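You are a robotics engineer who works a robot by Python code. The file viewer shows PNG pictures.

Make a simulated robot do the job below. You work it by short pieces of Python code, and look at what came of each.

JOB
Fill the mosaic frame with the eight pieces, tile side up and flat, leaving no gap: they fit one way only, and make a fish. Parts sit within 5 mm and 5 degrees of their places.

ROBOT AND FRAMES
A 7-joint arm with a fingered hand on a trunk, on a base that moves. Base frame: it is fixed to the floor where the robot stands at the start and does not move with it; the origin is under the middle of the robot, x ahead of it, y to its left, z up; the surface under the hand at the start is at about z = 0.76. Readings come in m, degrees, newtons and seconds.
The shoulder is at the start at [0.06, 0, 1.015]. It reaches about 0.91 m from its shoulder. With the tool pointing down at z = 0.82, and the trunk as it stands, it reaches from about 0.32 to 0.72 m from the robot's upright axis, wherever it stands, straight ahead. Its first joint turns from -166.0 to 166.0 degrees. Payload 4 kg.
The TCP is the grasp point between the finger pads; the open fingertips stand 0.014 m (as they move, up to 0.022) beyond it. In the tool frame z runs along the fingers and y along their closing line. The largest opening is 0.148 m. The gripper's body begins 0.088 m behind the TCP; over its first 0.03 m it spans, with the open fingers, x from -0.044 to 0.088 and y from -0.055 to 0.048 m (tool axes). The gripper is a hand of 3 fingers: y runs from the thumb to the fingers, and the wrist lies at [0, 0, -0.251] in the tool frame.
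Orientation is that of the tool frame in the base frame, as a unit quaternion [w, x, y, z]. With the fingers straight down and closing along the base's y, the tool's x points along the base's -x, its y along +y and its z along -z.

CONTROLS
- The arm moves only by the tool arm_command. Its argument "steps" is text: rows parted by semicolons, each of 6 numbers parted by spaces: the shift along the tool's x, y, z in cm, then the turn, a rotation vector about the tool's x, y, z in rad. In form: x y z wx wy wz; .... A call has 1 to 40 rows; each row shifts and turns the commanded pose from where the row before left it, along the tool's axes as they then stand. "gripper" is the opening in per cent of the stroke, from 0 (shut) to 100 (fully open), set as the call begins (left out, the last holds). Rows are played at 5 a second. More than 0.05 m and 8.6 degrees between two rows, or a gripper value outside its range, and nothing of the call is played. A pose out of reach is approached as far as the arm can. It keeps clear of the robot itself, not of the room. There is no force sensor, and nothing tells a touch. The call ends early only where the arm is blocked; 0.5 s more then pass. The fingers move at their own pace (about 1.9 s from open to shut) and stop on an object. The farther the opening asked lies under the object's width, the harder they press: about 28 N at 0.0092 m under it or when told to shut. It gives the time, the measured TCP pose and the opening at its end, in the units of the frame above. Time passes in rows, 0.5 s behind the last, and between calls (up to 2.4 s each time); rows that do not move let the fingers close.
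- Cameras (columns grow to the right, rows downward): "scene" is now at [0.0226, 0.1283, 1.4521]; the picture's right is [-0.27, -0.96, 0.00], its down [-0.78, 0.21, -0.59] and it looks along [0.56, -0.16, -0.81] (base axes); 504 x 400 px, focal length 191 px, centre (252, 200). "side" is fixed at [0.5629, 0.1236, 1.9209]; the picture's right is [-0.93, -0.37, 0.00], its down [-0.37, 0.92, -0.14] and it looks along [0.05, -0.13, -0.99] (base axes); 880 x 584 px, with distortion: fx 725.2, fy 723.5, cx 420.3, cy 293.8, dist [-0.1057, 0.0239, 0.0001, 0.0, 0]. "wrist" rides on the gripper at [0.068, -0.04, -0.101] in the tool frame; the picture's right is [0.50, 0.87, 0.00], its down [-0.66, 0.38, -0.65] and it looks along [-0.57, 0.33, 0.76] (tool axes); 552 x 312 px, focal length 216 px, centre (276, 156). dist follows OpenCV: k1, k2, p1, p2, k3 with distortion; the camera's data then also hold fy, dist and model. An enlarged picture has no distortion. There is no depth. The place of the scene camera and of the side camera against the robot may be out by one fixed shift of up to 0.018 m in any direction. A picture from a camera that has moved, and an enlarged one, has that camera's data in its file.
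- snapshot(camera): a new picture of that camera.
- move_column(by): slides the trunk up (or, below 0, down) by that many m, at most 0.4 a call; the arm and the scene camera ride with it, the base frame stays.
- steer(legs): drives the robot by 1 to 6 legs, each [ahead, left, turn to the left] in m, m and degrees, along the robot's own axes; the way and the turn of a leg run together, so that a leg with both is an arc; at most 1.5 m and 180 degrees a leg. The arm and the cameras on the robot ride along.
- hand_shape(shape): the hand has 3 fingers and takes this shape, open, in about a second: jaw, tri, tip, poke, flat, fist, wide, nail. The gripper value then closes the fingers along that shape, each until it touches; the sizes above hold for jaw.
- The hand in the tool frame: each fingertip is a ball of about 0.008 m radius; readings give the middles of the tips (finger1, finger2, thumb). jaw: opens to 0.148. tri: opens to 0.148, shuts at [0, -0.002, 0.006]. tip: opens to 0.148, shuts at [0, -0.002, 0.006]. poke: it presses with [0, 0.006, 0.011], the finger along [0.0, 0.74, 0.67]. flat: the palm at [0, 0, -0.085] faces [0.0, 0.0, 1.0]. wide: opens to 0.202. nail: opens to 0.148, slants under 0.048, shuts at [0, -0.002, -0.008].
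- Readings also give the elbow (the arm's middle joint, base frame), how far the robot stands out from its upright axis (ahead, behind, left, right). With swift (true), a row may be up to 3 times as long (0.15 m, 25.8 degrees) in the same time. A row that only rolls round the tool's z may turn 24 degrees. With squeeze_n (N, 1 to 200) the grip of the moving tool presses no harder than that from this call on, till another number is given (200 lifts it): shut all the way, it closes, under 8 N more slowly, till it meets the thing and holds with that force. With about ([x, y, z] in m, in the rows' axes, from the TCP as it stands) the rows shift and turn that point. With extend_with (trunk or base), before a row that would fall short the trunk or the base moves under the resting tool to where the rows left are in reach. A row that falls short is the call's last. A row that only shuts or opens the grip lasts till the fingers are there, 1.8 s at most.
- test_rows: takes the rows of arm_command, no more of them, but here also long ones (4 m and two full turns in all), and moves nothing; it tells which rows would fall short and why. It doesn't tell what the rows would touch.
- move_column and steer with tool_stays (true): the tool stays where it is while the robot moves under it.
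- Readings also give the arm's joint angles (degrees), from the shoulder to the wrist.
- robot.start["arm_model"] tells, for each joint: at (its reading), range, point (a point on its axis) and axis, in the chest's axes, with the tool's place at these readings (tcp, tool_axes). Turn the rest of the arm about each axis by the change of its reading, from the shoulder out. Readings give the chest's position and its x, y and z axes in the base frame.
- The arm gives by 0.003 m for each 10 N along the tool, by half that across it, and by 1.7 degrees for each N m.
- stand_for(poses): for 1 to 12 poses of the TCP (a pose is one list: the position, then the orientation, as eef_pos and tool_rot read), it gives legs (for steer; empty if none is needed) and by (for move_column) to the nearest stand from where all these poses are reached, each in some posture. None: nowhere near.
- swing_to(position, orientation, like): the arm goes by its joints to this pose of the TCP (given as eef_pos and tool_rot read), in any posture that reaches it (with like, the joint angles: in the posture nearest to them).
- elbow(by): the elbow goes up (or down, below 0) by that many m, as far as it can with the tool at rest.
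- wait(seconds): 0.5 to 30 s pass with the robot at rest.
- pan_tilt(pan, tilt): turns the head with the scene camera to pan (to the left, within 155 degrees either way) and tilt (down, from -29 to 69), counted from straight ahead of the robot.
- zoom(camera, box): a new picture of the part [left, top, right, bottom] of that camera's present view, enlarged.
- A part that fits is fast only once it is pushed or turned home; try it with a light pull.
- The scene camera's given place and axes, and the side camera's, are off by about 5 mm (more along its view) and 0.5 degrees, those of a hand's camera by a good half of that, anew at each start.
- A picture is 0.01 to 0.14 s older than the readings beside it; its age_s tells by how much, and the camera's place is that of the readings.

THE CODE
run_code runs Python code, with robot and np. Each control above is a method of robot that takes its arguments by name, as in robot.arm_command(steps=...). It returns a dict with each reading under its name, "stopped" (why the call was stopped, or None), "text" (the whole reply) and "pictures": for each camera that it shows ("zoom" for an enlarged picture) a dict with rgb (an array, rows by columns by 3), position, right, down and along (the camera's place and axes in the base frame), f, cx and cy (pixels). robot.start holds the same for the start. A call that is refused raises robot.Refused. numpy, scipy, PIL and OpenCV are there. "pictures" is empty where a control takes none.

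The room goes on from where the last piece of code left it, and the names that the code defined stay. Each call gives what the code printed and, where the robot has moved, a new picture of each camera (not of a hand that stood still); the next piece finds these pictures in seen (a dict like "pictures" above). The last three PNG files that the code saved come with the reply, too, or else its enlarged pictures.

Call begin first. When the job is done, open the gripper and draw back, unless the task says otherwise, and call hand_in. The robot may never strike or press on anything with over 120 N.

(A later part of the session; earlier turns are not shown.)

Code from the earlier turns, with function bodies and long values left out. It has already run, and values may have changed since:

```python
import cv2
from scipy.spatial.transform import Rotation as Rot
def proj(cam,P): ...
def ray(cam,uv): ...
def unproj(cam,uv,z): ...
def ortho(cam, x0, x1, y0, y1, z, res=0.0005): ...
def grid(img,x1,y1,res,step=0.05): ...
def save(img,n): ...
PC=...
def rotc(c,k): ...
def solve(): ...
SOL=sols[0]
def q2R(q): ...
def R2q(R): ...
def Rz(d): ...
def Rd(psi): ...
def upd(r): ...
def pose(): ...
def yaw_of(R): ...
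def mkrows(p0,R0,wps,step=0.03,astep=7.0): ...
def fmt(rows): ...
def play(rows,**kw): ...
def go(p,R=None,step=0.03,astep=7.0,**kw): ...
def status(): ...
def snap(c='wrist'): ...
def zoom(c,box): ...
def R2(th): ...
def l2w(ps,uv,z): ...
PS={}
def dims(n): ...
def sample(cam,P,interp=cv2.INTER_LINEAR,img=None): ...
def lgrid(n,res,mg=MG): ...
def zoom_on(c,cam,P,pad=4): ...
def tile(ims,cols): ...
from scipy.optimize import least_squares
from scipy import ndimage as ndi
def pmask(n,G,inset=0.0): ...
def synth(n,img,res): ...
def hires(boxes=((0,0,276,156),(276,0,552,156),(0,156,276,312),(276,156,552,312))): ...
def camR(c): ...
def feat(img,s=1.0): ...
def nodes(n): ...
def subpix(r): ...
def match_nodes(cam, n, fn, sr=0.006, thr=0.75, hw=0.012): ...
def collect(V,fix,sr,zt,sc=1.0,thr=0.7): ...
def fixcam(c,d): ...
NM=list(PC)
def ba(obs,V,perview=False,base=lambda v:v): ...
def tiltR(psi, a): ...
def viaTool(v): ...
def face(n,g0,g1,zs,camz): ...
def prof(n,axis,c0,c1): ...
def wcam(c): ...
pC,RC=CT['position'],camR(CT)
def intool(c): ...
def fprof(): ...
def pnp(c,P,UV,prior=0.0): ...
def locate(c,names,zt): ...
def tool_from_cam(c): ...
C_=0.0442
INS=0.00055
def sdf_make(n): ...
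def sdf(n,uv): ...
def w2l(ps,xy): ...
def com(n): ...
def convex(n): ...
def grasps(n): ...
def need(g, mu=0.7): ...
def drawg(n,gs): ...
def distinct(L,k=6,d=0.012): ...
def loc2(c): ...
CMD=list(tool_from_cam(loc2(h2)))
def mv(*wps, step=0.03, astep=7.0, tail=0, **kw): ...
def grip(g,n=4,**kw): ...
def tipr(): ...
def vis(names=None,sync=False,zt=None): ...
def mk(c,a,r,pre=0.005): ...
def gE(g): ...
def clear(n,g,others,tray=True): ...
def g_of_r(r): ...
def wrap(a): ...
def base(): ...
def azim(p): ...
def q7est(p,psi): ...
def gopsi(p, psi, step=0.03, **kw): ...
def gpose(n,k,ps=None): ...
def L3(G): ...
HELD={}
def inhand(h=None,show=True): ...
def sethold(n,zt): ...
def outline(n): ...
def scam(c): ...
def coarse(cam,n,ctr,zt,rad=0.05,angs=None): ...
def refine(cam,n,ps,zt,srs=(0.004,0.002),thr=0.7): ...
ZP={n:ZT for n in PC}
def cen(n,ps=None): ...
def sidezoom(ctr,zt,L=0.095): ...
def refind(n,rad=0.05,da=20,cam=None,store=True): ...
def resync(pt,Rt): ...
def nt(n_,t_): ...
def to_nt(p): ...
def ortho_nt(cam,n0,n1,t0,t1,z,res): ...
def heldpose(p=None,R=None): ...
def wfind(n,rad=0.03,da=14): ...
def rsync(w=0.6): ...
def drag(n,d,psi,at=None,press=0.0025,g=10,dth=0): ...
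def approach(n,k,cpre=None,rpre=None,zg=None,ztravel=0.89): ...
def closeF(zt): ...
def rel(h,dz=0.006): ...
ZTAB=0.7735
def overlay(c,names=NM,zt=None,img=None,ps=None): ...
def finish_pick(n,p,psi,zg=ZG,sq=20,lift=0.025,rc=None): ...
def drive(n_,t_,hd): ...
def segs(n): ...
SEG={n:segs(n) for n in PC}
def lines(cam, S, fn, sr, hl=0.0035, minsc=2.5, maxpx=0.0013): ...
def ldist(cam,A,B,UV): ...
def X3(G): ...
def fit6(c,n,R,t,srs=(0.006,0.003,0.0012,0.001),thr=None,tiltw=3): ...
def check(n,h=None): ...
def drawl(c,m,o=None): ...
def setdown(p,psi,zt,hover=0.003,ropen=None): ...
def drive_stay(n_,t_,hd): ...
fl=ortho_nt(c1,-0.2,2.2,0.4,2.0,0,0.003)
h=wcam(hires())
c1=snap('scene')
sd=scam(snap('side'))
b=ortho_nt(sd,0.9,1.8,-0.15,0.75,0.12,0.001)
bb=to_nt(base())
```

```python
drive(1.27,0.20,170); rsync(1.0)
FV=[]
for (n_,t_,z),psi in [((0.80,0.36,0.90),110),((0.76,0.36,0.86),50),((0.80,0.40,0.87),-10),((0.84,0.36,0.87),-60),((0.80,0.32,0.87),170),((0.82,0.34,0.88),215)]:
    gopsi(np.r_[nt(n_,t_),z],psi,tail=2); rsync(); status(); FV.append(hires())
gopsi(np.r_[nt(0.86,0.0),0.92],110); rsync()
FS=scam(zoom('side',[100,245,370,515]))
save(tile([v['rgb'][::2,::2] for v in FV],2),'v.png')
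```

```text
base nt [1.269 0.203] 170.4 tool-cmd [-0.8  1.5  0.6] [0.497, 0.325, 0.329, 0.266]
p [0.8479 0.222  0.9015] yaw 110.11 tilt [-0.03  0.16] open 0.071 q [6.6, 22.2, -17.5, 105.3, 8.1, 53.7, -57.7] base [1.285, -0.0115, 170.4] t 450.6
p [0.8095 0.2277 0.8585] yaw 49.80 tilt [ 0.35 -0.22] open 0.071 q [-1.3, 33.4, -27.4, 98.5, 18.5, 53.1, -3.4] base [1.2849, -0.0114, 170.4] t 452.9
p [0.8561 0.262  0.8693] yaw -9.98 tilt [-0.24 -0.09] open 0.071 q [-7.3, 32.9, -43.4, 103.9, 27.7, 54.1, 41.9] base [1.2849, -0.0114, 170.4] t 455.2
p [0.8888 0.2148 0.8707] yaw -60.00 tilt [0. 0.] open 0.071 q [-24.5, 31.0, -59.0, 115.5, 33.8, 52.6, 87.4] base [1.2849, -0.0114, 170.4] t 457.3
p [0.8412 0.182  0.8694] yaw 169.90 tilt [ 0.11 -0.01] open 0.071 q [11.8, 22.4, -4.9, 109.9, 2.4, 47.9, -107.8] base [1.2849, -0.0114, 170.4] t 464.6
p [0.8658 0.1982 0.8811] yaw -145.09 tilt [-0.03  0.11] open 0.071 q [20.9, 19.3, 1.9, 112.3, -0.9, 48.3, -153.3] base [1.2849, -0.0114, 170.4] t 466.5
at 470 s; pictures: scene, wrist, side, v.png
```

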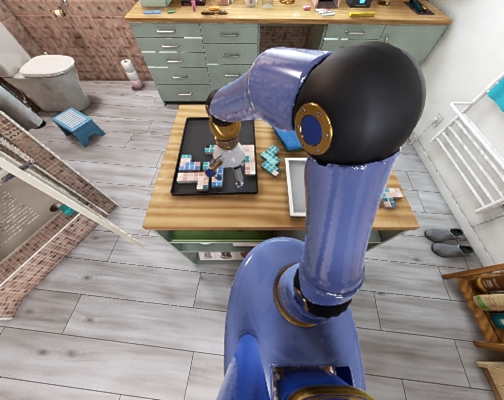

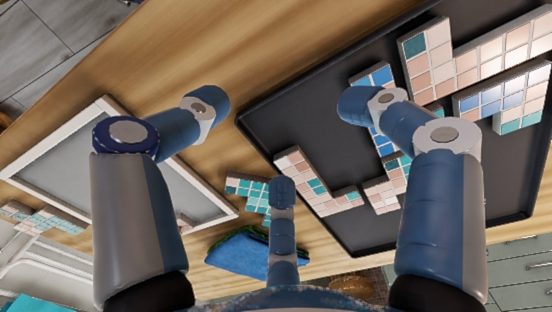

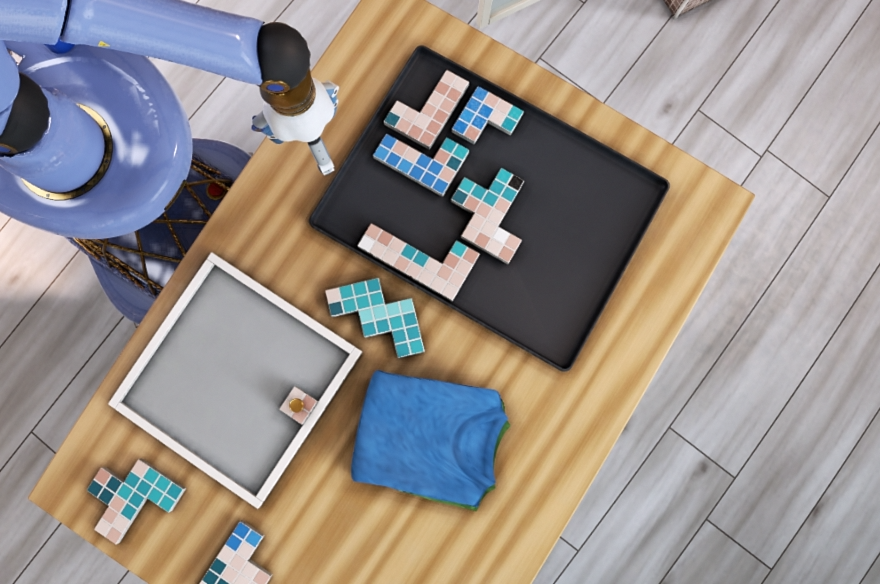

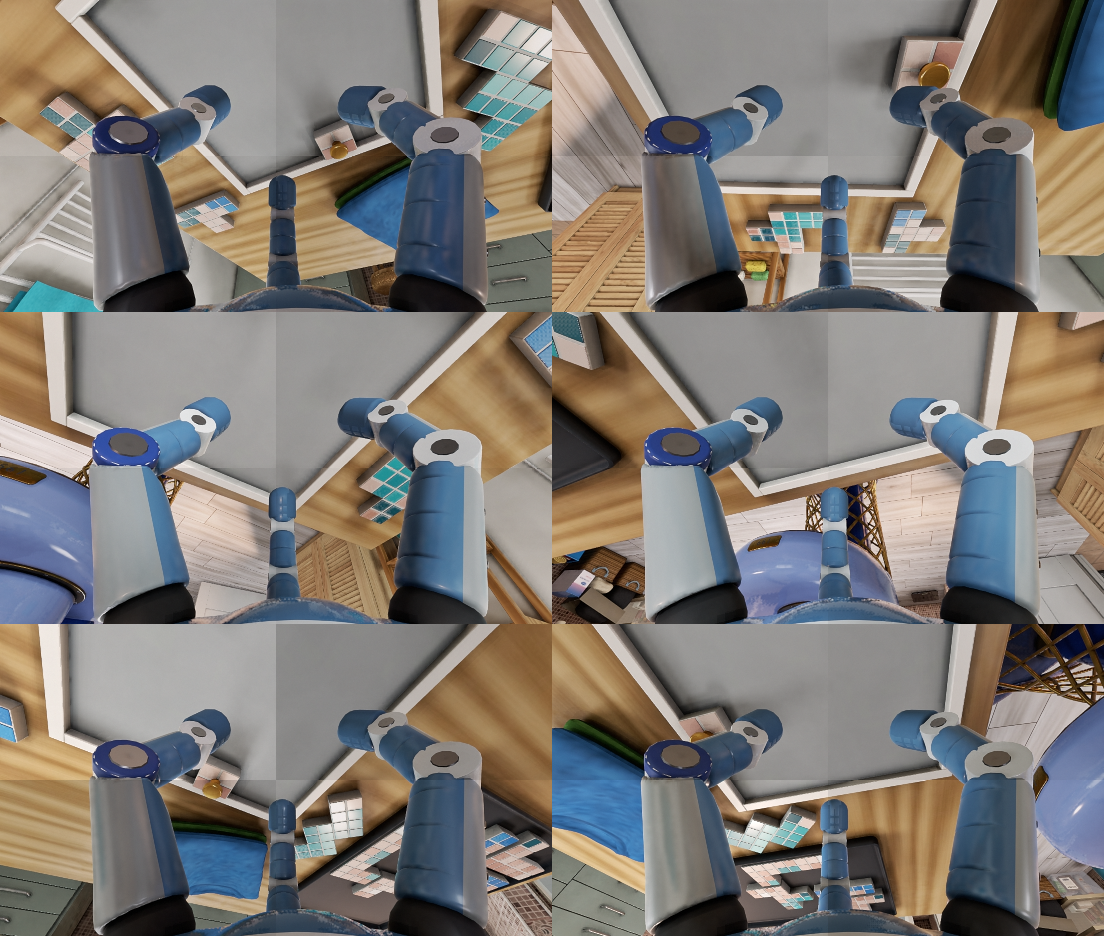

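```python
WL=6*C_
# first guess from the side picture
def fguess():
    tl=np.array([1.04-123*.0003,0.41-297*.0003])+[0.002,0.013]; return np.r_[tl-[0.0006,0.0006],np.radians(-10.85)]
FP=fguess(); FM=dict(a=0.0006,b=0.0145,zr=0.773,zf=0.764,zt=0.7585,rho=0.001)
def wall_uv(w,s,d):
    s,d=np.broadcast_arrays(s,d)
    return np.stack({0:(s,-d),1:(s,WL+d),2:(-d,s),3:(WL+d,s)}[w],-1)
def wall_d(w,uv): return [-uv[1],uv[1]-WL,-uv[0],uv[0]-WL][w]
def silh(w,kind,cpos,FP,FM):
    dc=wall_d(w,w2l(FP,cpos)); zc=cpos[2]; r=FM['rho']
    if kind==0:
        if dc<FM['a']: return FM['a'],FM['zf']
        c=np.array([FM['a']+r,FM['zr']-r]); v=np.array([dc,zc])-c; v/=np.linalg.norm(v); return tuple(c+r*np.array([-v[1],v[0]]))
    if dc>FM['b']: return FM['b'],FM['zt']
    c=np.array([FM['b']-r,FM['zr']-r]); v=np.array([dc,zc])-c; v/=np.linalg.norm(v); return tuple(c+r*np.array([v[1],-v[0]]))
def fedges(cam,sr,FP_=None,FM_=None,kinds=(0,1),step=0.008,maxpx=0.0015):
    FP_=FP if FP_ is None else FP_; FM_=FM_ or FM; out=[]; img=cam.get('f32')
    if img is None: img=cam['f32']=cam['rgb'].astype(np.float32)
    ss=np.arange(0.008,WL-0.005,step); ds=0.0001; xs=np.arange(-sr-0.003,sr+0.003,ds); ts=np.linspace(-0.003,0.003,7); H,W=cam['rgb'].shape[:2]
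    for w in range(4):
        for kind in kinds:
            d0,z0=silh(w,kind,cam['position'],FP_,FM_)
            P=l2w(FP_,wall_uv(w,ss[:,None,None]+ts[None,:,None],d0+xs[None,None,:]),z0)
            I=sample(cam,P.reshape(-1,len(xs),3),cv2.INTER_CUBIC,img).reshape(len(ss),7,len(xs),3).mean(1); I=np.maximum(I,1)
            L=I.mean(-1); ch=(I[...,0]-I[...,2])/(L+10)
            a,da=proj(cam,l2w(FP_,wall_uv(w,ss-0.003,d0),z0)); b,_=proj(cam,l2w(FP_,wall_uv(w,ss+0.003,d0),z0)); c,_=proj(cam,l2w(FP_,wall_uv(w,ss,d0+0.001),z0))
            t=(b-a)/np.linalg.norm(b-a,axis=1)[:,None]; ppm=np.abs((c-a)[:,0]*t[:,1]-(c-a)[:,1]*t[:,0])
            if kind==0: D=ndi.gaussian_filter1d(L,2.5,axis=1,order=1)/(L.mean(1,keepdims=True))
            else: D=np.abs(ndi.gaussian_filter1d(I[...,2],2.5,axis=1,order=1))/(L.mean(1,keepdims=True))
            for k in range(len(ss)):
                if da[k]<0.02 or 0.001/ppm[k]>maxpx or a[k].min()<6 or a[k,0]>W-6 or a[k,1]>H-6: continue
                s=np.where(np.abs(xs)<=sr,D[k],-1); i=np.argmax(s)
                if s[i]<0.008 or abs(xs[i])>sr-1.5*ds: continue
                lo,hi=slice(max(i-25,0),i-10),slice(i+10,i+25)
                if kind==0 and not(abs(ch[k,lo].mean())<0.13 and -0.05<ch[k,hi].mean()<0.3 and L[k,hi].mean()>L[k,lo].mean()*1.15): continue
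                if kind==1 and not(ch[k,hi].mean()>0.4 and -0.05<ch[k,lo].mean()<ch[k,hi].mean()-0.2): continue
                x=xs[i]+ds*0.5*(s[i-1]-s[i+1])/(s[i-1]-2*s[i]+s[i+1])
                out.append((w,kind,proj(cam,l2w(FP_,wall_uv(w,ss[k],d0+x),z0))[0],x,ss[k]))
    return out
def fres(cam,m,FP_,FM_):
    if not len(m): return np.zeros(0)
    W_=np.array([x[0]*2+x[1] for x in m]); UV=np.array([x[2] for x in m]); S=np.array([x[4] for x in m]); A=np.zeros((len(m),3)); B=A.copy()
    for wk in np.unique(W_):
        d0,z0=silh(wk//2,wk%2,cam['position'],FP_,FM_); i=W_==wk
        A[i]=l2w(FP_,wall_uv(wk//2,S[i]-0.003,d0),z0); B[i]=l2w(FP_,wall_uv(wk//2,S[i]+0.003,d0),z0)
    return ldist(cam,A,B,UV)
cams=[FS]+[wcam(v) for v in FV]
ms=[fedges(c,0.005) for c in cams]
for m in ms: print(len(m),[(wk//2,wk%2,round(np.median([x[3] for x in m if x[0]*2+x[1]==wk])*1000,1)) for wk in range(8) if sum(x[0]*2+x[1]==wk for x in m)>3])
save(tile([drawl(c,m) for c,m in zip(cams[:4],ms[:4])],2),'v.png')
```

```text
247 [(0, 0, np.float64(-1.1)), (0, 1, np.float64(-1.0)), (1, 0, np.float64(2.1)), (1, 1, np.float64(1.6)), (2, 0, np.float64(0.9)), (2, 1, np.float64(-1.5)), (3, 0, np.float64(2.0)), (3, 1, np.float64(1.8))]
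47 [(2, 1, np.float64(-1.4)), (3, 0, np.float64(4.3)), (3, 1, np.float64(4.4))]
68 [(0, 0, np.float64(-0.4)), (0, 1, np.float64(0.2)), (1, 0, np.float64(4.3)), (1, 1, np.float64(4.7)), (2, 1, np.float64(0.3))]
58 [(0, 0, np.float64(0.1)), (0, 1, np.float64(1.1)), (2, 1, np.float64(-1.9))]
66 [(0, 0, np.float64(-0.6)), (0, 1, np.float64(0.0)), (2, 1, np.float64(-3.1))]
10 [(2, 1, np.float64(-0.4))]
26 [(0, 0, np.float64(-2.4)), (0, 1, np.float64(-2.2)), (1, 1, np.float64(4.7))]
at 470 s; pictures: none, as the robot has not moved
```

```python
WOFF=np.zeros(3)  # x, y, yaw (about the frame's middle) from reading-world to map-world
PIV=np.array([0.85,0.22,0])
def offcam(c,o):
    c=dict(c); R=Rot.from_rotvec([0,0,o[2]]).as_matrix(); c['position']=R@(c['position']-PIV)+PIV+np.r_[o[:2],0]
    for k in('right','down','along'): c[k]=R@c[k]
    return c
KEYS=['a','b','zr','zf','zt']
xb=np.r_[FP,[FM[k] for k in KEYS],np.zeros(3),np.zeros(6*len(FV))]
def unpack(x):
    fm=dict(FM); fm.update(zip(KEYS,x[3:8])); cs=[FS]+[fixcam(offcam(cams[1+k],x[8:11]),x[11+6*k:17+6*k]) for k in range(len(FV))]
    return x[:3],fm,cs
for sr in (0.008,0.004,0.002,0.0015):
    fp,fm,cs=unpack(xb); ms=[fedges(c,sr,fp,fm) for c in cs]
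    def f(x):
        fp,fm,cs=unpack(x); return np.r_[np.concatenate([fres(c,m,fp,fm) for c,m in zip(cs,ms)]),x[11:]*np.tile([1/0.0007]*3+[1/0.002]*3,len(FV))*0.3]
    s=least_squares(f,xb,loss='soft_l1',f_scale=0.4,x_scale=0.001); xb=s.x
    print([len(m) for m in ms],np.median(np.abs(s.fun)).round(3),xb[:2].round(4),np.degrees(xb[2]).round(2),(xb[3:8]*1000).round(2),(xb[8:11]*[1000,1000,57.3]).round(2))
print((xb[11:].reshape(-1,6)*([1000]*3+[57.3]*3)).round(2))
fp,fm,cs=unpack(xb)
for c,m in zip(cs,ms):
    e=fres(c,m,fp,fm); W_=np.array([x[0]*2+x[1] for x in m]); print([(int(wk//2),int(wk%2),float(np.median(e[W_==wk]).round(2))) for wk in np.unique(W_)])
save(np.vstack([drawl(c,m) for c,m in list(zip(cs,ms))[1:3]]),'v.png')
```

```text
[247, 39, 83, 66, 79, 48, 59] 0.085 [1.0025 0.331 ] -11.17 [  0.86  14.26 776.67 766.77 762.47] [ 1.93  2.26 -0.  ]
[247, 84, 81, 75, 87, 73, 89] 0.101 [1.0025 0.331 ] -11.17 [  0.85  14.25 776.73 766.88 762.57] [1.95 2.13 0.  ]
[230, 87, 81, 79, 89, 79, 87] 0.093 [1.0025 0.3309] -11.19 [7.4000e-01 1.4190e+01 7.7679e+02 7.6705e+02 7.6206e+02] [ 1.96  2.01 -0.01]
[231, 87, 81, 79, 90, 71, 85] 0.081 [1.0025 0.3309] -11.16 [7.0000e-01 1.4180e+01 7.7679e+02 7.6704e+02 7.6185e+02] [1.97 2.08 0.02]
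[[-0.19 -1.12 -1.97  0.1  -0.05  0.02]
 [ 0.96 -0.13  0.13  0.02 -0.05 -0.04]
 [ 0.44 -0.34  0.38  0.01 -0.02  0.03]
 [ 0.07 -0.11 -0.46  0.1  -0.   -0.03]
 [ 0.84  0.09 -0.01  0.09  0.11 -0.05]
 [-0.24 -0.03 -0.73  0.03 -0.05 -0.05]]
[(0, 0, -0.02), (0, 1, 0.1), (1, 0, -0.02), (1, 1, -0.02), (2, 0, -0.12), (2, 1, 0.13), (3, 0, -0.15), (3, 1, 0.08)]
[(0, 0, -0.04), (1, 0, 0.1), (1, 1, -0.09), (2, 1, 0.02), (3, 0, 0.18), (3, 1, -0.04)]
[(0, 0, -0.03), (0, 1, 0.01), (1, 0, 0.18), (1, 1, -0.11), (2, 1, 0.02)]
[(0, 0, -0.06), (0, 1, 0.07), (2, 0, -1.35), (2, 1, 0.01), (3, 0, 0.25), (3, 1, -0.17)]
[(0, 0, -0.02), (0, 1, 0.03), (2, 0, -2.17), (2, 1, 0.02), (3, 0, 1.38), (3, 1, -0.15)]
[(1, 0, 0.2), (1, 1, -0.1), (2, 0, -0.22), (2, 1, 0.03), (3, 0, 1.89), (3, 1, -0.08)]
[(0, 0, -0.15), (0, 1, 0.08), (1, 0, 0.15), (1, 1, -0.11), (3, 0, 0.85), (3, 1, -0.01)]
at 470 s; pictures: v.png
```

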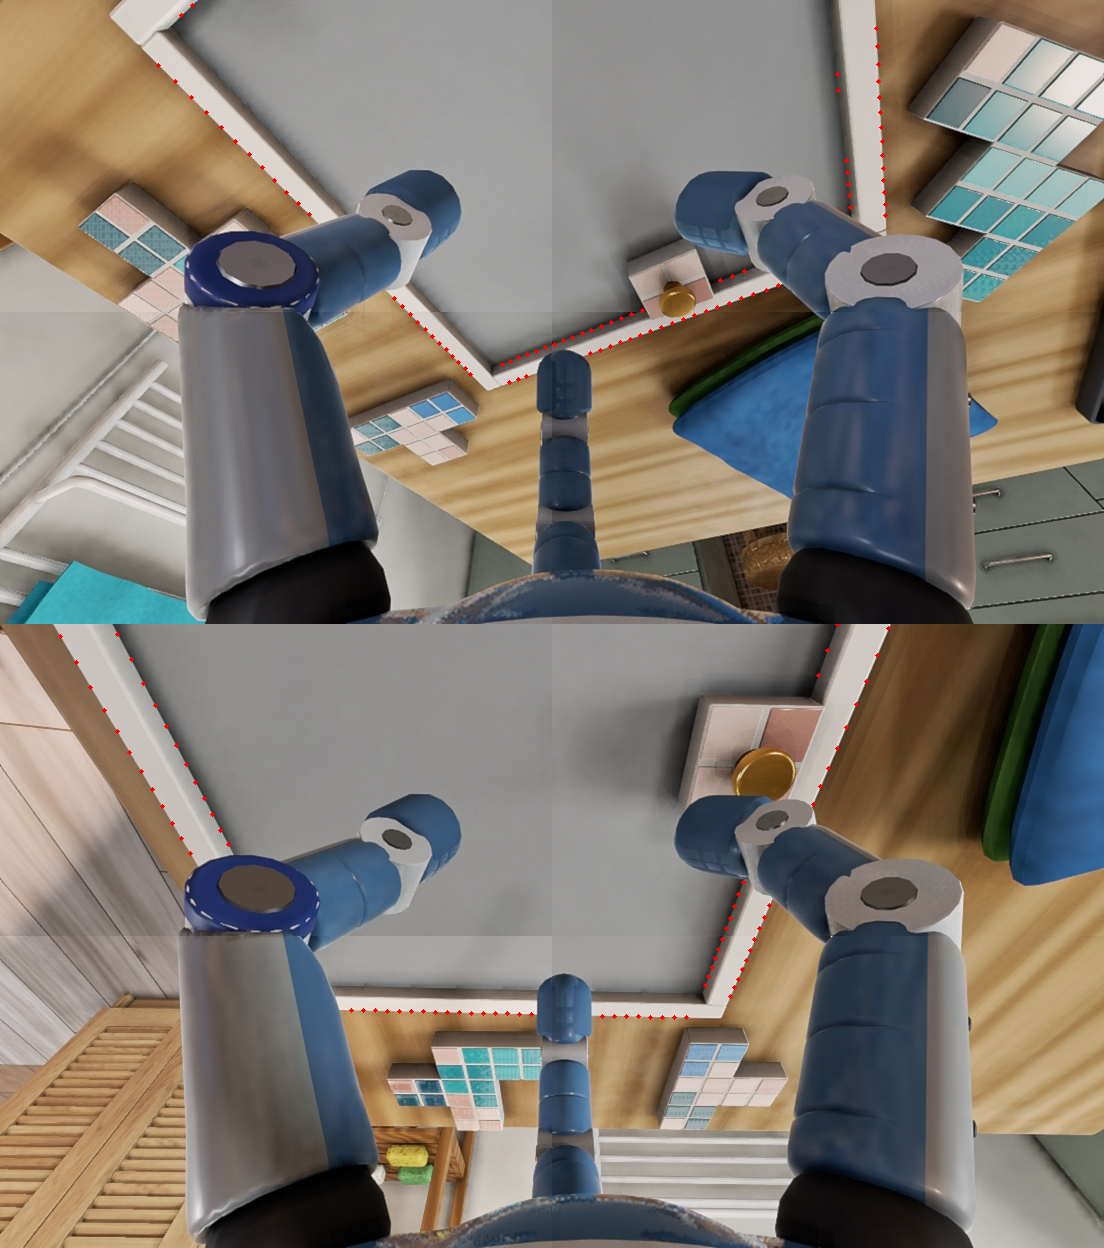

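```python
PC['K']=[(0,0)]; SEG['K']=np.array([[C_/2,s*C_,1,0] for s in(0.11,0.2,0.8,0.89)]+[[s*C_,C_/2,0,1] for s in(0.11,0.2,0.8,0.89)])
FP=xb[:3].copy(); FM.update(zip(KEYS,xb[3:8])); WOFF=xb[8:11].copy()
def cellpose(r,c,k=0,FP_=None):
    FP_=FP if FP_ is None else FP_; return np.r_[l2w(FP_,np.array([c,r])*C_,0)[:2],FP_[2]+k*np.pi/2]
PS['K']=cellpose(5,3); ZP['K']=0.7815
for n in 'GHF': refind(n,0.02,4)
SZ=[FS]+[sidezoom(cen(n),0.775) for n in 'GHF']+[sidezoom(cen('K'),0.78,0.06)]
LM=['K','G','H','F']
xb2=np.r_[xb,np.concatenate([PS[n] for n in LM]),0.7815,0.776,np.zeros(6)]; o1=len(xb)
def unpack2(x):
    fp,fm,cs=unpack(x[:o1]); ps={n:x[o1+3*i:o1+3*i+3] for i,n in enumerate(LM)}; zp={n:x[o1+12] if n=='K' else x[o1+13] for n in LM}
    return fp,fm,[fixcam(c,x[-6:]) for c in SZ]+cs[1:],ps,zp
def pres(c,m,ps,z):
    if not len(m): return np.zeros(0)
    A,B,UV=[np.array([x[k] for x in m]) for k in range(3)]; return ldist(c,l2w(ps,A,z),l2w(ps,B,z),UV)
for sr in (0.004,0.002,0.0012):
    fp,fm,cs,ps,zp=unpack2(xb2); ms=[[x for x in fedges(c,sr,fp,fm) if not(x[1]==0 and x[0]>=2 and i>=5)] for i,c in enumerate(cs)]
    mp=[{n:lines(c,SEG[n],lambda G:l2w(ps[n],G,zp[n]),sr,hl=0.002 if n=='K' else 0.0035) for n in LM} for c in cs]
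    def f(x):
        fp,fm,cs,ps,zp=unpack2(x)
        return np.r_[np.concatenate([np.r_[fres(c,m,fp,fm),np.concatenate([pres(c,q[n],ps[n],zp[n]) for n in LM])] for c,m,q in zip(cs,ms,mp)]),x[11:o1]*np.tile([1/0.0007]*3+[1/0.002]*3,len(FV))*0.6,x[8:11]*1000,x[-6:]*30]
    if sr==0.004:
        pass
    s=least_squares(f,xb2,loss='soft_l1',f_scale=0.3,x_scale=0.001,max_nfev=25); xb2=s.x
    print(np.median(np.abs(s.fun)).round(3),xb2[:2].round(4),np.degrees(xb2[2]).round(2),np.round(xb2[3:8]*1000,2).tolist(),(xb2[8:11]*[1000,1000,57.3]).round(2),'zK,zT',xb2[o1+12:o1+14].round(4),(xb2[-6:]*([1000]*3+[57.3]*3)).round(2))
print([{n:len(q[n]) for n in LM} for q in mp])
print((xb2[11:o1].reshape(-1,6)*([1000]*3+[57.3]*3)).round(2))
fp,fm,cs,ps,zp=unpack2(xb2)
print('K in frame',((w2l(fp,l2w(ps['K'],np.array([C_/2,C_/2]),0))-np.array([3.5,5.5])*C_)*1000).round(2),np.degrees(ps['K'][2]-fp[2]))
save(drawl(cs[4],mp[4]['K']+ms[4]),'v.png')
```

```text
G score 0.79 nodes 9 rms 0.07 centre [927.1 462.3] ang -99.93 moved [1.  3.4] 0.17
H score 0.32 nodes 5 rms 0.06 centre [730.5 498.4] ang -10.83 moved [0.5 2.9] -0.05
F score 0.86 nodes 9 rms 0.05 centre [672.7  45.9] ang 35.31 moved [0.1 0. ] 0.03
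0.091 [1.0008 0.3286] -11.16 [0.66, 14.13, 776.98, 767.16, 765.09] [-0.  0. -0.] zK,zT [0.7824 0.7747] [ 0.49 -2.11  0.28 -0.03  0.09  0.01]
0.063 [1.0008 0.3286] -11.16 [0.51, 14.12, 777.0, 767.3, 766.02] [-0.  0. -0.] zK,zT [0.7825 0.7747] [-1.79 -4.41 -0.09 -0.14  0.19 -0.02]
0.076 [1.0008 0.3286] -11.16 [0.59, 14.13, 776.96, 767.21, 765.53] [-0.  0. -0.] zK,zT [0.7823 0.7747] [-0.83 -3.45 -0.02 -0.1   0.15 -0.01]
[{'K': 3, 'G': 44, 'H': 0, 'F': 52}, {'K': 0, 'G': 52, 'H': 1, 'F': 0}, {'K': 0, 'G': 0, 'H': 34, 'F': 0}, {'K': 0, 'G': 0, 'H': 0, 'F': 52}, {'K': 3, 'G': 0, 'H': 0, 'F': 0}, {'K': 6, 'G': 20, 'H': 6, 'F': 47}, {'K': 3, 'G': 15, 'H': 10, 'F': 0}, {'K': 0, 'G': 22, 'H': 1, 'F': 0}, {'K': 0, 'G': 0, 'H': 0, 'F': 0}, {'K': 6, 'G': 0, 'H': 0, 'F': 31}, {'K': 4, 'G': 0, 'H': 0, 'F': 25}]
[[-0.5  -0.95 -2.11  0.15 -0.01  0.05]
 [ 0.36 -0.12 -0.01  0.01  0.   -0.01]
 [ 0.05 -0.08  0.34  0.03  0.01  0.03]
 [-0.04 -0.21 -0.62  0.02 -0.   -0.02]
 [ 2.07  0.16  0.18  0.13 -0.08 -0.09]
 [-0.12 -0.13 -0.86 -0.01 -0.02 -0.06]]
K in frame [0.04 0.12] -0.04168471277422558
at 470 s; pictures: v.png
```

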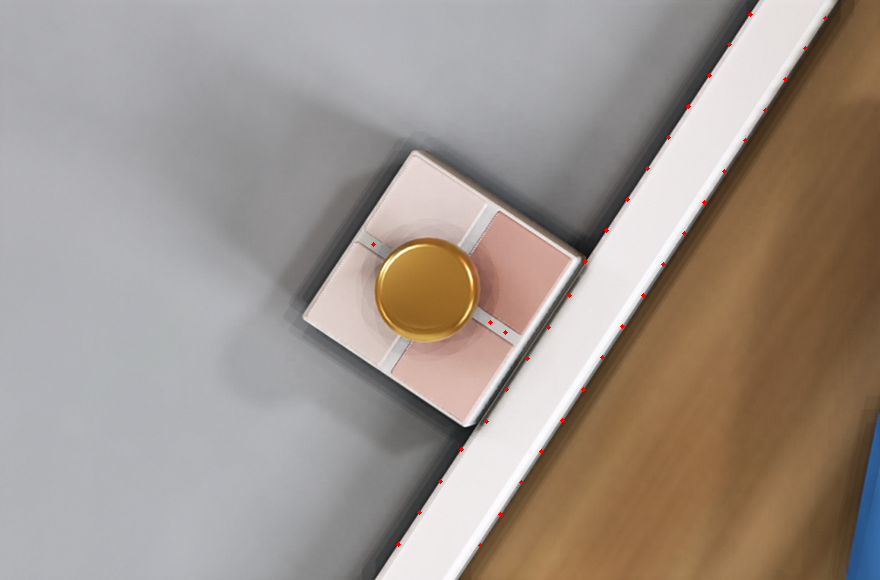

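```python
FP=fp.copy(); FM=dict(fm); SFIX2=xb2[-6:].copy()
for n in LM: PS[n]=ps[n].copy(); ZP[n]=float(zp[n])
ZF=0.7823; ZTAB=0.7747; TH=0.0151
PLACED=['K']; STAGED=['G','H','F']
def target(n,dev=(0,0,0)):
    k,s=SOL[n]; th=FP[2]+k*np.pi/2+np.radians(dev[2]); cm=l2w(FP,(np.mean(s,0)[::-1]+.5)*C_+np.array(dev[:2])/1000,0)[:2]; c_=com(n)
    return np.r_[cm-R2(th)@np.array([-c_[1],-c_[0]]),th]
def devof(n,ps):
    k,s=SOL[n]; d=(w2l(FP,cen(n,ps))-(np.mean(s,0)[::-1]+.5)*C_)*1000
    return np.r_[d,wrap(np.degrees(ps[2]-FP[2])-90*k)]
for n in NM:
    k,s=SOL[n]; assert np.abs(w2l(FP,l2w(target(n),(np.array(PC[n])[:,::-1]+.5)*C_,0))-(np.array(s)[:,::-1]+.5)*C_).max()<1e-6
def handmask(h,held=True):
    c=intool(h); M=np.zeros(h['rgb'].shape[:2],np.uint8); sph=np.array([[np.cos(a)*np.cos(b),np.sin(a)*np.cos(b),np.sin(b)] for a in np.arange(12)*np.pi/6 for b in np.linspace(-1.4,1.4,7)])
    def hull(P):
        uv,d=proj(c,P); uv=uv[d>0.005]
        if len(uv)>2: cv2.fillConvexPoly(M,cv2.convexHull(np.clip(uv,-3000,3000).astype(np.int32)),1)
    for t in h['tips']:
        r=np.hypot(t[0],t[1]); e=np.r_[t[:2]/r,0]; z=np.array([0,0,1.])
        J=[e*(r+.003)+z*.006,e*(r+np.interp(r,[.033,.06,.082],[.016,.008,.002]))-z*.012,e*(.059+(r-.033)*.36)-z*.044,e*.037-z*.095]
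        for a,b,rr in zip(J[:-1],J[1:],(.0115,.013,.015)): hull(np.r_[a+sph*rr,b+sph*rr])
    cv2.fillConvexPoly(M,np.array([(370,624),(450,575),(560,562),(680,580),(770,624)],np.int32),1)
    if held:
        for a,b in PC[HELD['n']]:
            G=(np.array([[b,a],[b+1,a],[b,a+1],[b+1,a+1]])*C_+np.array([[-1,-1],[1,-1],[-1,1],[1,1]])*0.002); X=np.r_[X3(G),X3(G)-[0,0,TH]]
            hull(X@HELD['R'].T+HELD['t'])
    return cv2.dilate(M,np.ones((7,7),np.uint8))
def camat(h,p,R):
    c=dict(h); c['position']=p+R@pC; c['right'],c['down'],c['along']=(R@RC).T; return c
def occluded(cam,P,names,own=None):
    # is the sight line to P cut by a lying piece?
    o=np.zeros(len(P),bool)
    for n in names:
        if n==own: continue
        for z in(ZP[n],ZP[n]-0.007):
            s=(z-P[:,2])/(cam['position'][2]-P[:,2]); Q=P+s[:,None]*(cam['position']-P)
            o|=(s>0)&(sdf(n,w2l(PS[n],Q))<0.001)
    return o
sdf_make('K')
def localize(h,held=True,srs=(0.005,0.002,0.0012),names=None,show=False):
    M=handmask(h,held); c=camat(h,*CMD); names=[n for n in (names or PLACED+STAGED) if not(held and n==HELD['n'])]; c['f32']=h['rgb'].astype(np.float32); c0=dict(c); d=np.zeros(6)
    free=lambda x:not M[int(np.clip(x[2][1],0,623)),int(np.clip(x[2][0],0,1103))]
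    for it,sr in enumerate(srs):
        mf=[x for x in fedges(c,sr) if free(x) and not(x[1]==1 and wall_d(x[0],w2l(FP,c['position']))>FM['b']) and not(x[1]==0 and wall_d(x[0],w2l(FP,c['position']))<FM['a'])]
        if mf:
            P=np.array([l2w(FP,wall_uv(x[0],x[4],[0.0006,0.014][x[1]]),FM['zr']) for x in mf]); oc=occluded(c,P,names); mf=[x for x,o in zip(mf,oc) if not o]
        mp={n:[x for x in lines(c,SEG[n],lambda G:l2w(PS[n],G,ZP[n]),sr,hl=0.002 if n=='K' else 0.0035) if free(x)] for n in names}
        def f(d):
            cc=fixcam(c0,d); return np.r_[fres(cc,mf,FP,FM),np.concatenate([pres(cc,mp[n],PS[n],ZP[n])*(1 if n in PLACED else 0.6) for n in names]),d*([0.25/0.002]*3+[0.25/0.004]*3)]
        for fs in((2,0.7) if it==0 else (0.35,)): s=least_squares(f,d,loss='soft_l1' if fs==2 else 'cauchy',f_scale=fs,x_scale=[.001]*3+[.005]*3); d=s.x
        c=fixcam(c0,d)
    p,R=tool_from_cam(c); e=np.abs(s.fun[:-6])
    # 1-sigma of the tool point
    J=s.jac; Cv=np.linalg.inv(J.T@J)*0.3**2; Jp=np.stack([(tool_from_cam(fixcam(c0,d+np.eye(6)[i]*1e-5))[0]-p)/1e-5 for i in range(6)],1); sg=np.sqrt(np.diag(Jp@Cv@Jp.T))*1000
    print(' loc: edges',np.bincount([x[0] for x in mf],minlength=4),{n:len(m) for n,m in mp.items() if m},'med %.2f'%(np.median(e) if len(e) else 9),'sig',sg.round(2),'tool-cmd',((p-CMD[0])*1000).round(2),round(wrap(yaw_of(R)-yaw_of(CMD[1])),2))
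    if show:
        o=h['rgb'].copy(); o[M>0]=(o[M>0]*0.8).astype(np.uint8); o=drawl(c,mf+sum(mp.values(),[]),o)
        if held: o=overlay(c,[HELD['n']],ZF,o,{HELD['n']:target(HELD['n'])})
        save(o,'v.png')
    return p,R
for n in NM:
    for k in range(3):
        p0,psi0=gpose(n,k); p1,psi1=gpose(n,k,target(n)); print(n,k,'pick d %.2f q7 %.0f'%(np.linalg.norm(p0-base()[:2]),q7est(p0,psi0)),'place d %.2f psi %.0f q7 %.0f'%(np.linalg.norm(p1-base()[:2]),psi1,q7est(p1,psi1)))
```

```text
A 0 pick d 0.64 q7 101 place d 0.47 psi 169 q7 -93
A 1 pick d 0.64 q7 -139 place d 0.47 psi 49 q7 27
A 2 pick d 0.64 q7 -19 place d 0.47 psi -71 q7 147
B 0 pick d 0.60 q7 116 place d 0.37 psi -101 q7 167
B 1 pick d 0.60 q7 -124 place d 0.37 psi 139 q7 -73
B 2 pick d 0.60 q7 -4 place d 0.37 psi 19 q7 47
C 0 pick d 0.65 q7 155 place d 0.63 psi -41 q7 100
C 1 pick d 0.65 q7 -85 place d 0.63 psi -161 q7 -140
C 2 pick d 0.65 q7 35 place d 0.63 psi 79 q7 -20
D 0 pick d 0.72 q7 140 place d 0.41 psi -26 q7 80
D 1 pick d 0.72 q7 -100 place d 0.41 psi -146 q7 -160
D 2 pick d 0.72 q7 20 place d 0.41 psi 94 q7 -40
E 0 pick d 0.73 q7 -158 place d 0.55 psi -11 q7 81
E 1 pick d 0.73 q7 -38 place d 0.55 psi -131 q7 -159
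E 2 pick d 0.73 q7 82 place d 0.55 psi 109 q7 -39
F 0 pick d 0.62 q7 94 place d 0.51 psi 124 q7 -59
F 1 pick d 0.62 q7 -146 place d 0.51 psi 4 q7 61
F 2 pick d 0.62 q7 -26 place d 0.51 psi -116 q7 -179
G 0 pick d 0.59 q7 136 place d 0.55 psi -11 q7 66
G 1 pick d 0.59 q7 -104 place d 0.55 psi -131 q7 -174
G 2 pick d 0.59 q7 16 place d 0.55 psi 109 q7 -54
H 0 pick d 0.75 q7 88 place d 0.48 psi 49 q7 -1
H 1 pick d 0.75 q7 -152 place d 0.48 psi -71 q7 119
H 2 pick d 0.75 q7 -32 place d 0.48 psi 169 q7 -121
at 470 s; pictures: none, as the robot has not moved
```

```python
gopsi(np.r_[nt(0.80,0.25),0.92],60); drive(1.27,0.36,170); rsync(1.0)
p,psi,h=approach('H',0); h=finish_pick('H',p,psi,zg=0.0075); STAGED.remove('H')
def over(n,dev,hb,ztravel=0.87):
    # tool pose that puts the held piece level at its place, its underside hb above the frame's floor
    T=target(n,dev); Rw=Rz(np.degrees(T[2])); R=Rw@HELD['R'].T; c=X3(com(n)); cw=Rw@c+np.r_[T[:2],ZF+hb]
    return cw-R@(HELD['R']@c+HELD['t']),R
def measure(show=True,gain=1.0,srs=(0.005,0.002,0.0012)):
    h=inhand(); p,R=localize(h,show=show,srs=srs); n=HELD['n']; ps,z,tl=heldpose(p,R); cm=(R@(HELD['R']@X3(com(n))+HELD['t'])+p)
    c_=com(n); ps[:2]=cm[:2]-R2(ps[2])@np.array([-c_[1],-c_[0]])
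    print(' => %s dev'%n,devof(n,ps).round(2),'underside %.1f'%((z-ZF)*1000),'tilt',tl.round(2))
    CMD[0]=CMD[0]+gain*(p-CMD[0]); CMD[1]=Rot.from_rotvec(gain*Rot.from_matrix(R@CMD[1].T).as_rotvec()).as_matrix()@CMD[1]
    return ps,z-ZF,tl
def carry(n,dev,hb=0.03):
    mv((np.r_[CMD[0][:2],0.88],None,0.015)); p,R=over(n,dev,hb); gopsi(np.r_[p[:2],0.88],yaw_of(R),step=0.02); rsync(); inhand()
    p,R=over(n,dev,hb); mv((p,R,0.015),tail=2); rsync(0.5); status()
carry('H',(2,2,0)); measure();
```

```text
base nt [1.269 0.355] 169.6 tool-cmd [ 1.1  0.6 -1.5] [0.533, 0.325, 0.329, 0.275]
check H k 29 rms 0.19 tool-cmd [-1.76  0.19 -0.44] yaw 0.12 tilt [ 0.87 -0.08]
(array([45.7, 45.4, 45.1]), array([5.5, 5.2, 5.6])) [11.3, 64.7, -28.8, 50.7, 27.5, 70.2, 85.7]
check H k 32 rms 0.19 tool-cmd [ 0.5   0.9  -0.88] yaw 0.09 tilt [ 0.94 -0.12]
inhand H grip centre [-0.12 -1.07  6.61] tilt [-0.79  0.52] yaw 150.09 n 32 rms 0.19
(array([30.7, 37.3, 31.7]), array([4.4, 5.7, 5. ]))
inhand H grip centre [-1.32  0.11  6.83] tilt [-0.14  0.39] yaw 149.44 n 25 rms 0.16
(array([31.6, 37.4, 31.7]), array([5. , 6.4, 5. ]))
inhand H grip centre [-1.71  0.92  7.11] tilt [-0.18  0.87] yaw 150.29 n 28 rms 0.21
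inhand H grip centre [-0.25  2.89  4.83] tilt [-3.39 -5.11] yaw 149.34 n 9 rms 0.20
p [0.9294 0.3037 0.8173] yaw 48.52 tilt [ 6.26 -0.82] open 0.0472 q [0.1, 24.1, -16.0, 121.2, 6.8, 41.8, 10.9] base [1.3108, 0.1383, 169.6] t 495.2
inhand H grip centre [ 8.08 -3.94 -3.33] tilt [-20.25  -1.61] yaw 151.73 n 11 rms 0.31
 loc: edges [6 0 4 0] {'G': 30} med 0.04 sig [0.31 0.25 0.29] tool-cmd [ 0.83 -0.11  0.17] 0.11
 => H dev [13.9  -0.16 -4.18] underside 38.7 tilt [ 8.75 14.83]
at 495 s; pictures: scene, wrist, side, v.png
```

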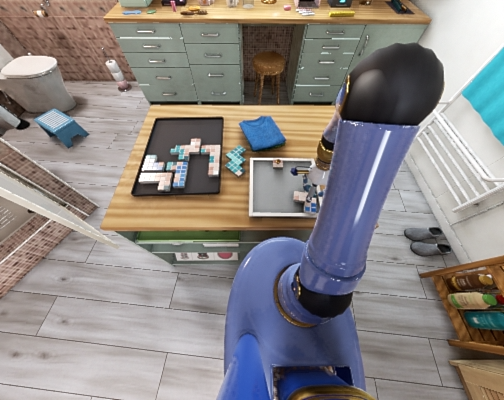

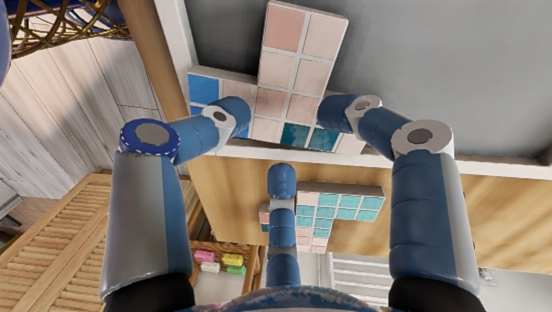

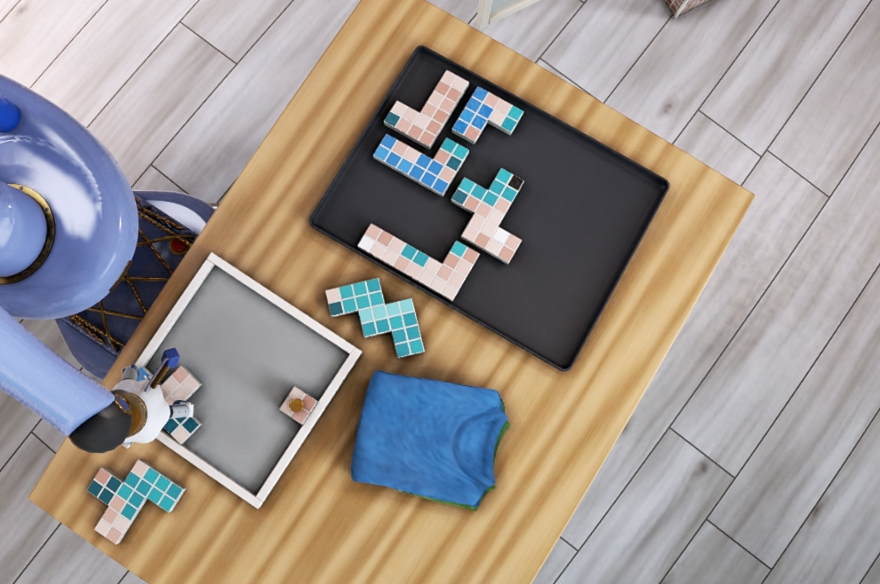

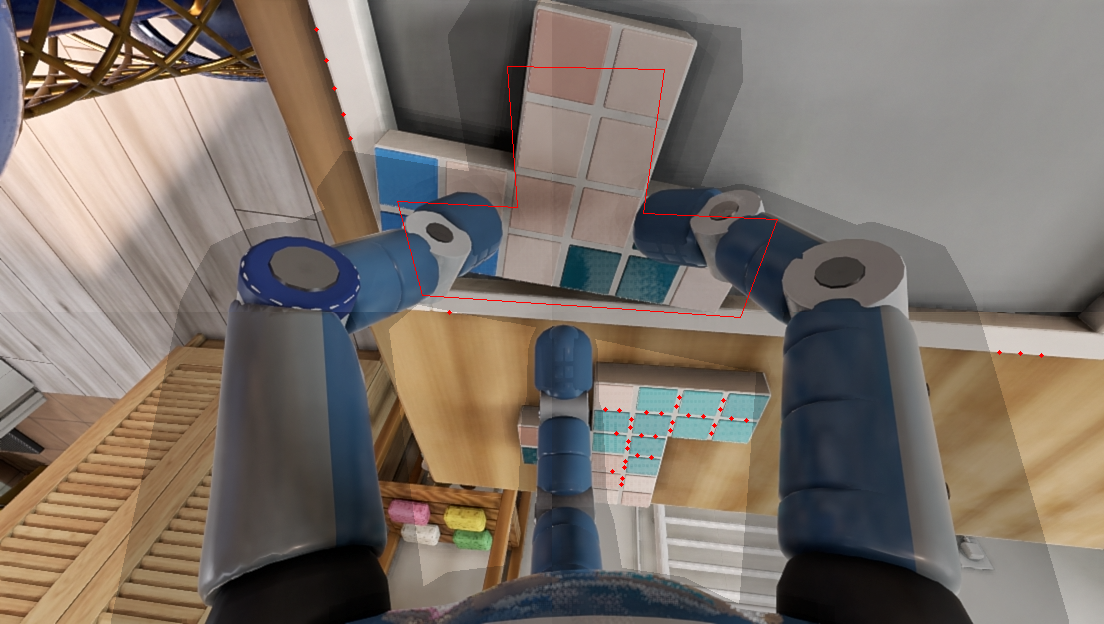

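```python
CMD[0],CMD[1]=pose()
mv((np.r_[CMD[0][:2],0.88],Rd(49)),gripper=60); gopsi(np.r_[nt(0.82,0.40),0.88],20); rsync()
h=hires()
gopsi(np.r_[nt(0.80,0.15),0.92],80); rsync()
def sz2(ctr,zt,L=0.095): return fixcam(sidezoom(ctr,zt,L),SFIX2)
PS['H']=target('H'); ZP['H']=ZF
z=sz2(cen('H'),ZF,0.12); refind('H',0.03,20,cam=z)
f=fit6(z,'H',Rz(np.degrees(PS['H'][2])),np.r_[PS['H'][:2],ZF],tiltw=0.3); print(f[1],np.degrees(f[0][:2,2]),f[2:],devof('H',PS['H']))
save(h['rgb'],'v.png'); save(z['rgb'],'o.png')
```

```text
H score 0.78 nodes 6 rms 0.11 centre [930.1 296.8] ang 68.60 moved [  0.8 -12.1] -10.24
[0.87988346 0.3516233  0.78275173] [-4.56805008  0.77256983] (39, np.float64(0.21691318115296188)) [ 11.72160814  -3.16828383 -10.23631183]
at 500 s; pictures: scene, wrist, side, v.png, o.png
```

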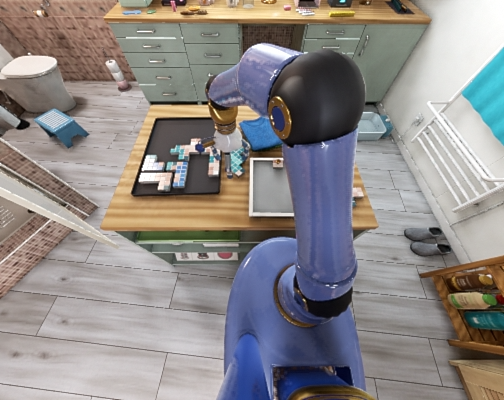

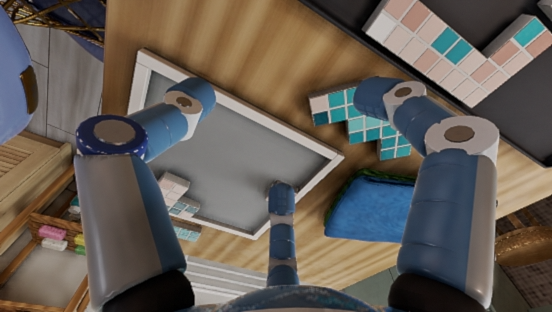

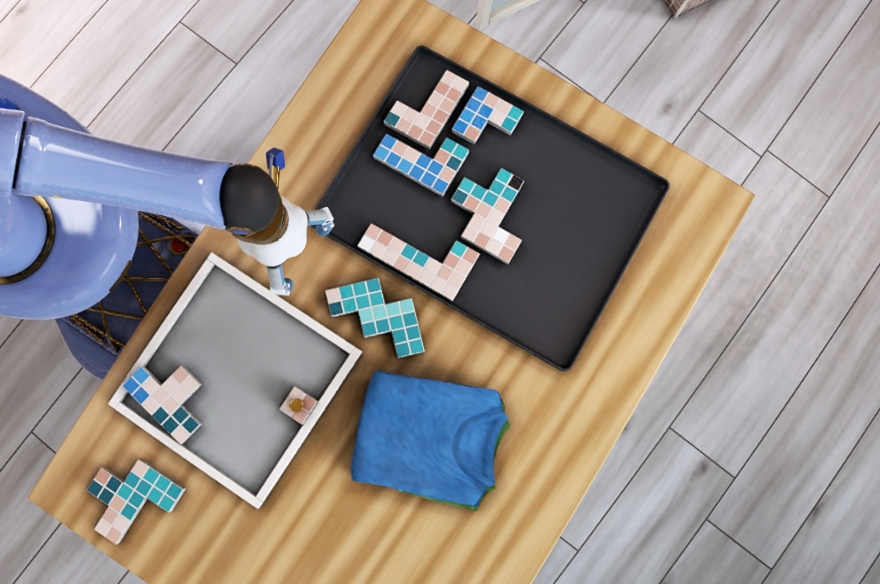

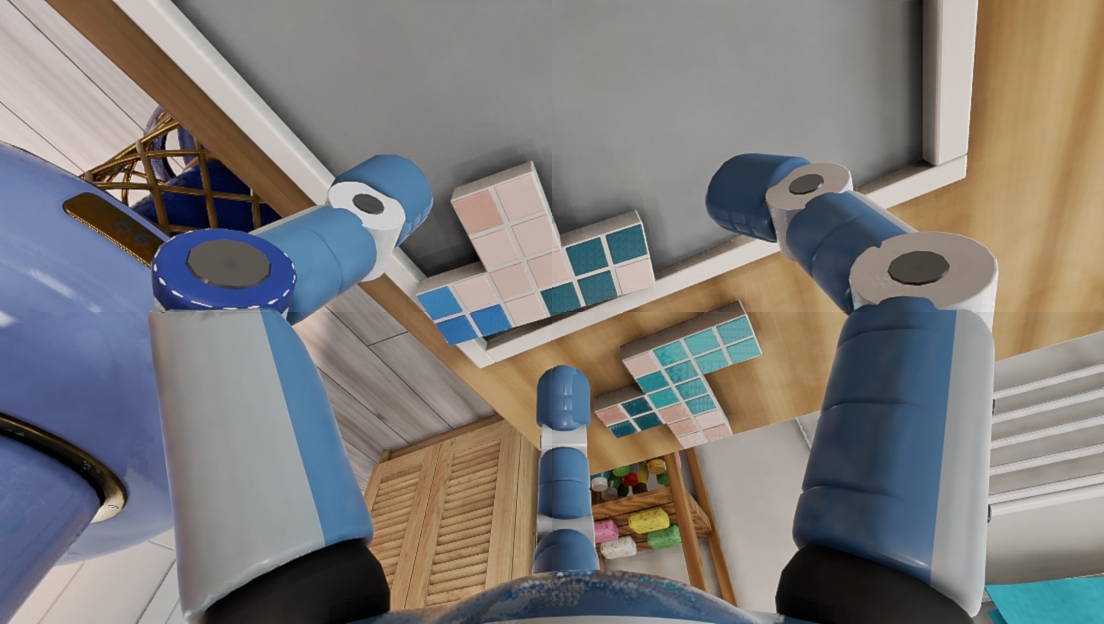

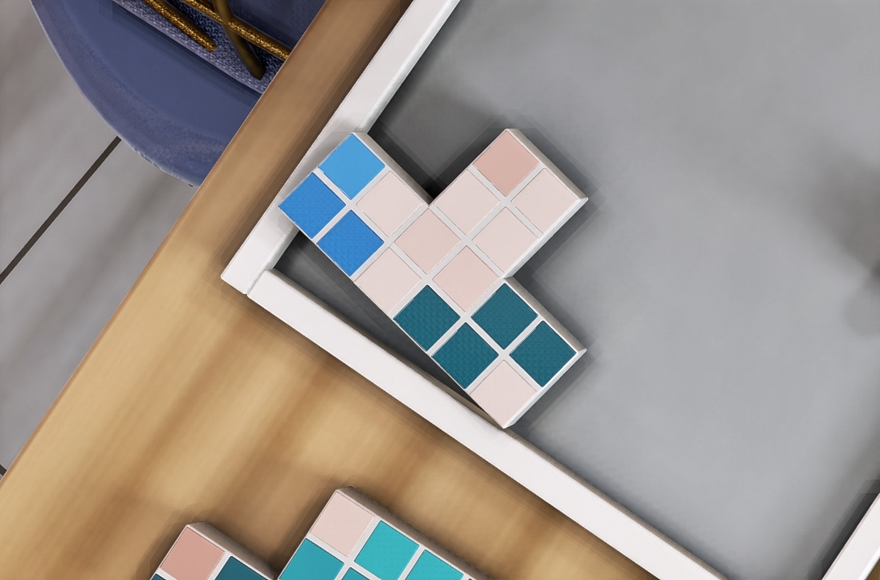

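```python
def cornersF(n,R,t):
    return (w2l(FP,X3(convex(n))@R.T+t)*1000).round(1),((X3(convex(n))@R.T+t)[:,2]*1000).round(1)
print(convex('H')/C_,*cornersF('H',f[0],f[1]))
def framefit(c):
    x=FP.copy()
    for sr in(0.004,0.0015):
        m=fedges(c,sr,x); x=least_squares(lambda q:fres(c,m,q,FM),x,loss='cauchy',f_scale=0.3,x_scale=[.001,.001,.01]).x
    ctr=lambda q:l2w(q,np.array([WL/2,WL/2]),0)[:2]
    print('frame moved',((ctr(x)-ctr(FP))*1000).round(2),np.degrees(x[2]-FP[2]).round(3),len(m)); return x
framefit(fixcam(scam(zoom('side',[100,245,370,515])),SFIX2))
FE=[np.array([np.cos(a),np.sin(a),0]) for a in np.radians([30,150,-90])]
def pushpose(c,d,k,r=0.045,beta=20):
    # c: centre of the tip's ball, d: push direction (xy), k: which finger
    d=np.array(d)/np.linalg.norm(d); e0=Rd(0)@FE[k]; psi=wrap(np.degrees(np.arctan2(-d[1],-d[0])-np.arctan2(e0[1],e0[0])))
    R=Rot.from_rotvec(np.radians(beta)*np.array([d[1],-d[0],0])).as_matrix()@Rd(psi)
    return np.array(c)-R@(FE[k]*(r+0.003)+[0,0,0.0062]),R,psi
def bestk(c,d): return min(range(3),key=lambda k:abs(q7est(c,pushpose(c,d,k)[2])))
def push_prepare(xy,d,zb,k=None,gap=0.005,beta=20,ztravel=0.87):
    d=np.array(d)/np.linalg.norm(d); c=np.r_[np.array(xy)-d*(0.010+gap),zb+0.010]; k=bestk(c,d) if k is None else k
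    p,R,psi=pushpose(c,d,k,beta=beta)
    tz=[(R@(FE[i]*0.048+[0,0,0.0062])+p)[2]-0.01 for i in range(3)]; print('finger',k,'psi %.0f'%psi,'tip bottoms',np.round(tz,4))
    if CMD[0][2]<ztravel-0.005: mv((np.r_[CMD[0][:2],ztravel],None))
    gopsi(np.r_[p[:2],ztravel],psi,gripper=g_of_r(0.045),squeeze_n=200); rsync()
    mv((p+[0,0,0.045],R),tail=1); rsync(0.5); mv((p+[0,0,0.022],R,0.012),tail=1); print(tipr())
    return p,R,d
def push_do(p,R,d,dist,gap=0.005,back=0.004):
    d3=np.r_[d,0]
    mv((p,R,0.006),tail=1); print('down',((pose()[0]-CMD[0])*1000).round(1))
    mv((p+d3*(gap+dist),R,0.003),tail=2); print('end',((pose()[0]-CMD[0])*1000).round(1),tipr())
    mv((CMD[0]-d3*back,R,0.004),(CMD[0]-d3*back+[0,0,0.02],R,0.01),(np.r_[(CMD[0]-d3*back)[:2],0.87],R))
cp=X3(np.array([3*C_-INS,0.45*C_]))@f[0].T+f[1]; dv=R2(FP[2])@np.array([-1,0]); du=R2(FP[2])@np.array([0,-1]); print(cp)
PP=push_prepare(cp[:2],dv,0.781)
h=hires(); p,R=localize(h,held=False,show=True)
```

```text
[[0. 0.]
 [3. 0.]
 [0. 1.]
 [3. 1.]
 [1. 2.]
 [2. 2.]] [[  0.9 123. ]
 [ 25.7  -6.8]
 [ 44.3 131.3]
 [ 69.1   1.5]
 [ 96.   96.3]
 [104.3  53. ]] [782.8 793.2 782.  792.5 784.7 788.2]
frame moved [-0.02 -0.02] -0.015 243
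[0.99451688 0.28387179 0.79283775]
finger 2 psi 79 tip bottoms [0.8056 0.8056 0.781 ]
!! off by [0.8 1.5 1.4] 2.53 clock: 503.9
eef_pos: [0.9679, 0.2908, 0.8596]
tool_rot: [-0.097, -0.629, 0.763, 0.117]
opening: 0.0744
shape: jaw
fingertips: [[0.0391, 0.0233, 0.0054], [-0.0386, 0.0219, 0.0059], [0.0, -0.0454, 0.0058]]
joint angles: [6.7, 0.6, -13.5, 146.6, 20.3, 17.3, -38.1]
elbow: [1.2155, 0.1705, 1.3489]
joints allow a turn about the tool's z of: [210.0, -130.0]
trunk travel left (down, up): [-0.449, 0.141]

!! off by [-1.3  1.  20.4] 2.69 clock: 504.4
eef_pos: [0.9658, 0.2903, 0.8556]
tool_rot: [-0.096, -0.629, 0.763, 0.116]
opening: 0.0744
shape: jaw
fingertips: [[0.0391, 0.0233, 0.0054], [-0.0386, 0.0219, 0.0059], [0.0, -0.0454, 0.0058]]
joint angles: [6.8, 1.6, -13.4, 146.6, 21.9, 16.6, -39.7]
elbow: [1.2111, 0.1731, 1.3477]
out of reach, approached as far as the arm can: row 1 (row 1: joint 4 at its end (1 is at the shoulder); 
(array([45.5, 44.4, 45.4]), array([5.4, 5.9, 5.8]))
 loc: edges [3 0 0 0] {'G': 5} med 0.07 sig [0.36 1.98 1.53] tool-cmd [-3.73 -0.62  1.74] 0.05
at 504 s; pictures: scene, wrist, side, v.png
```

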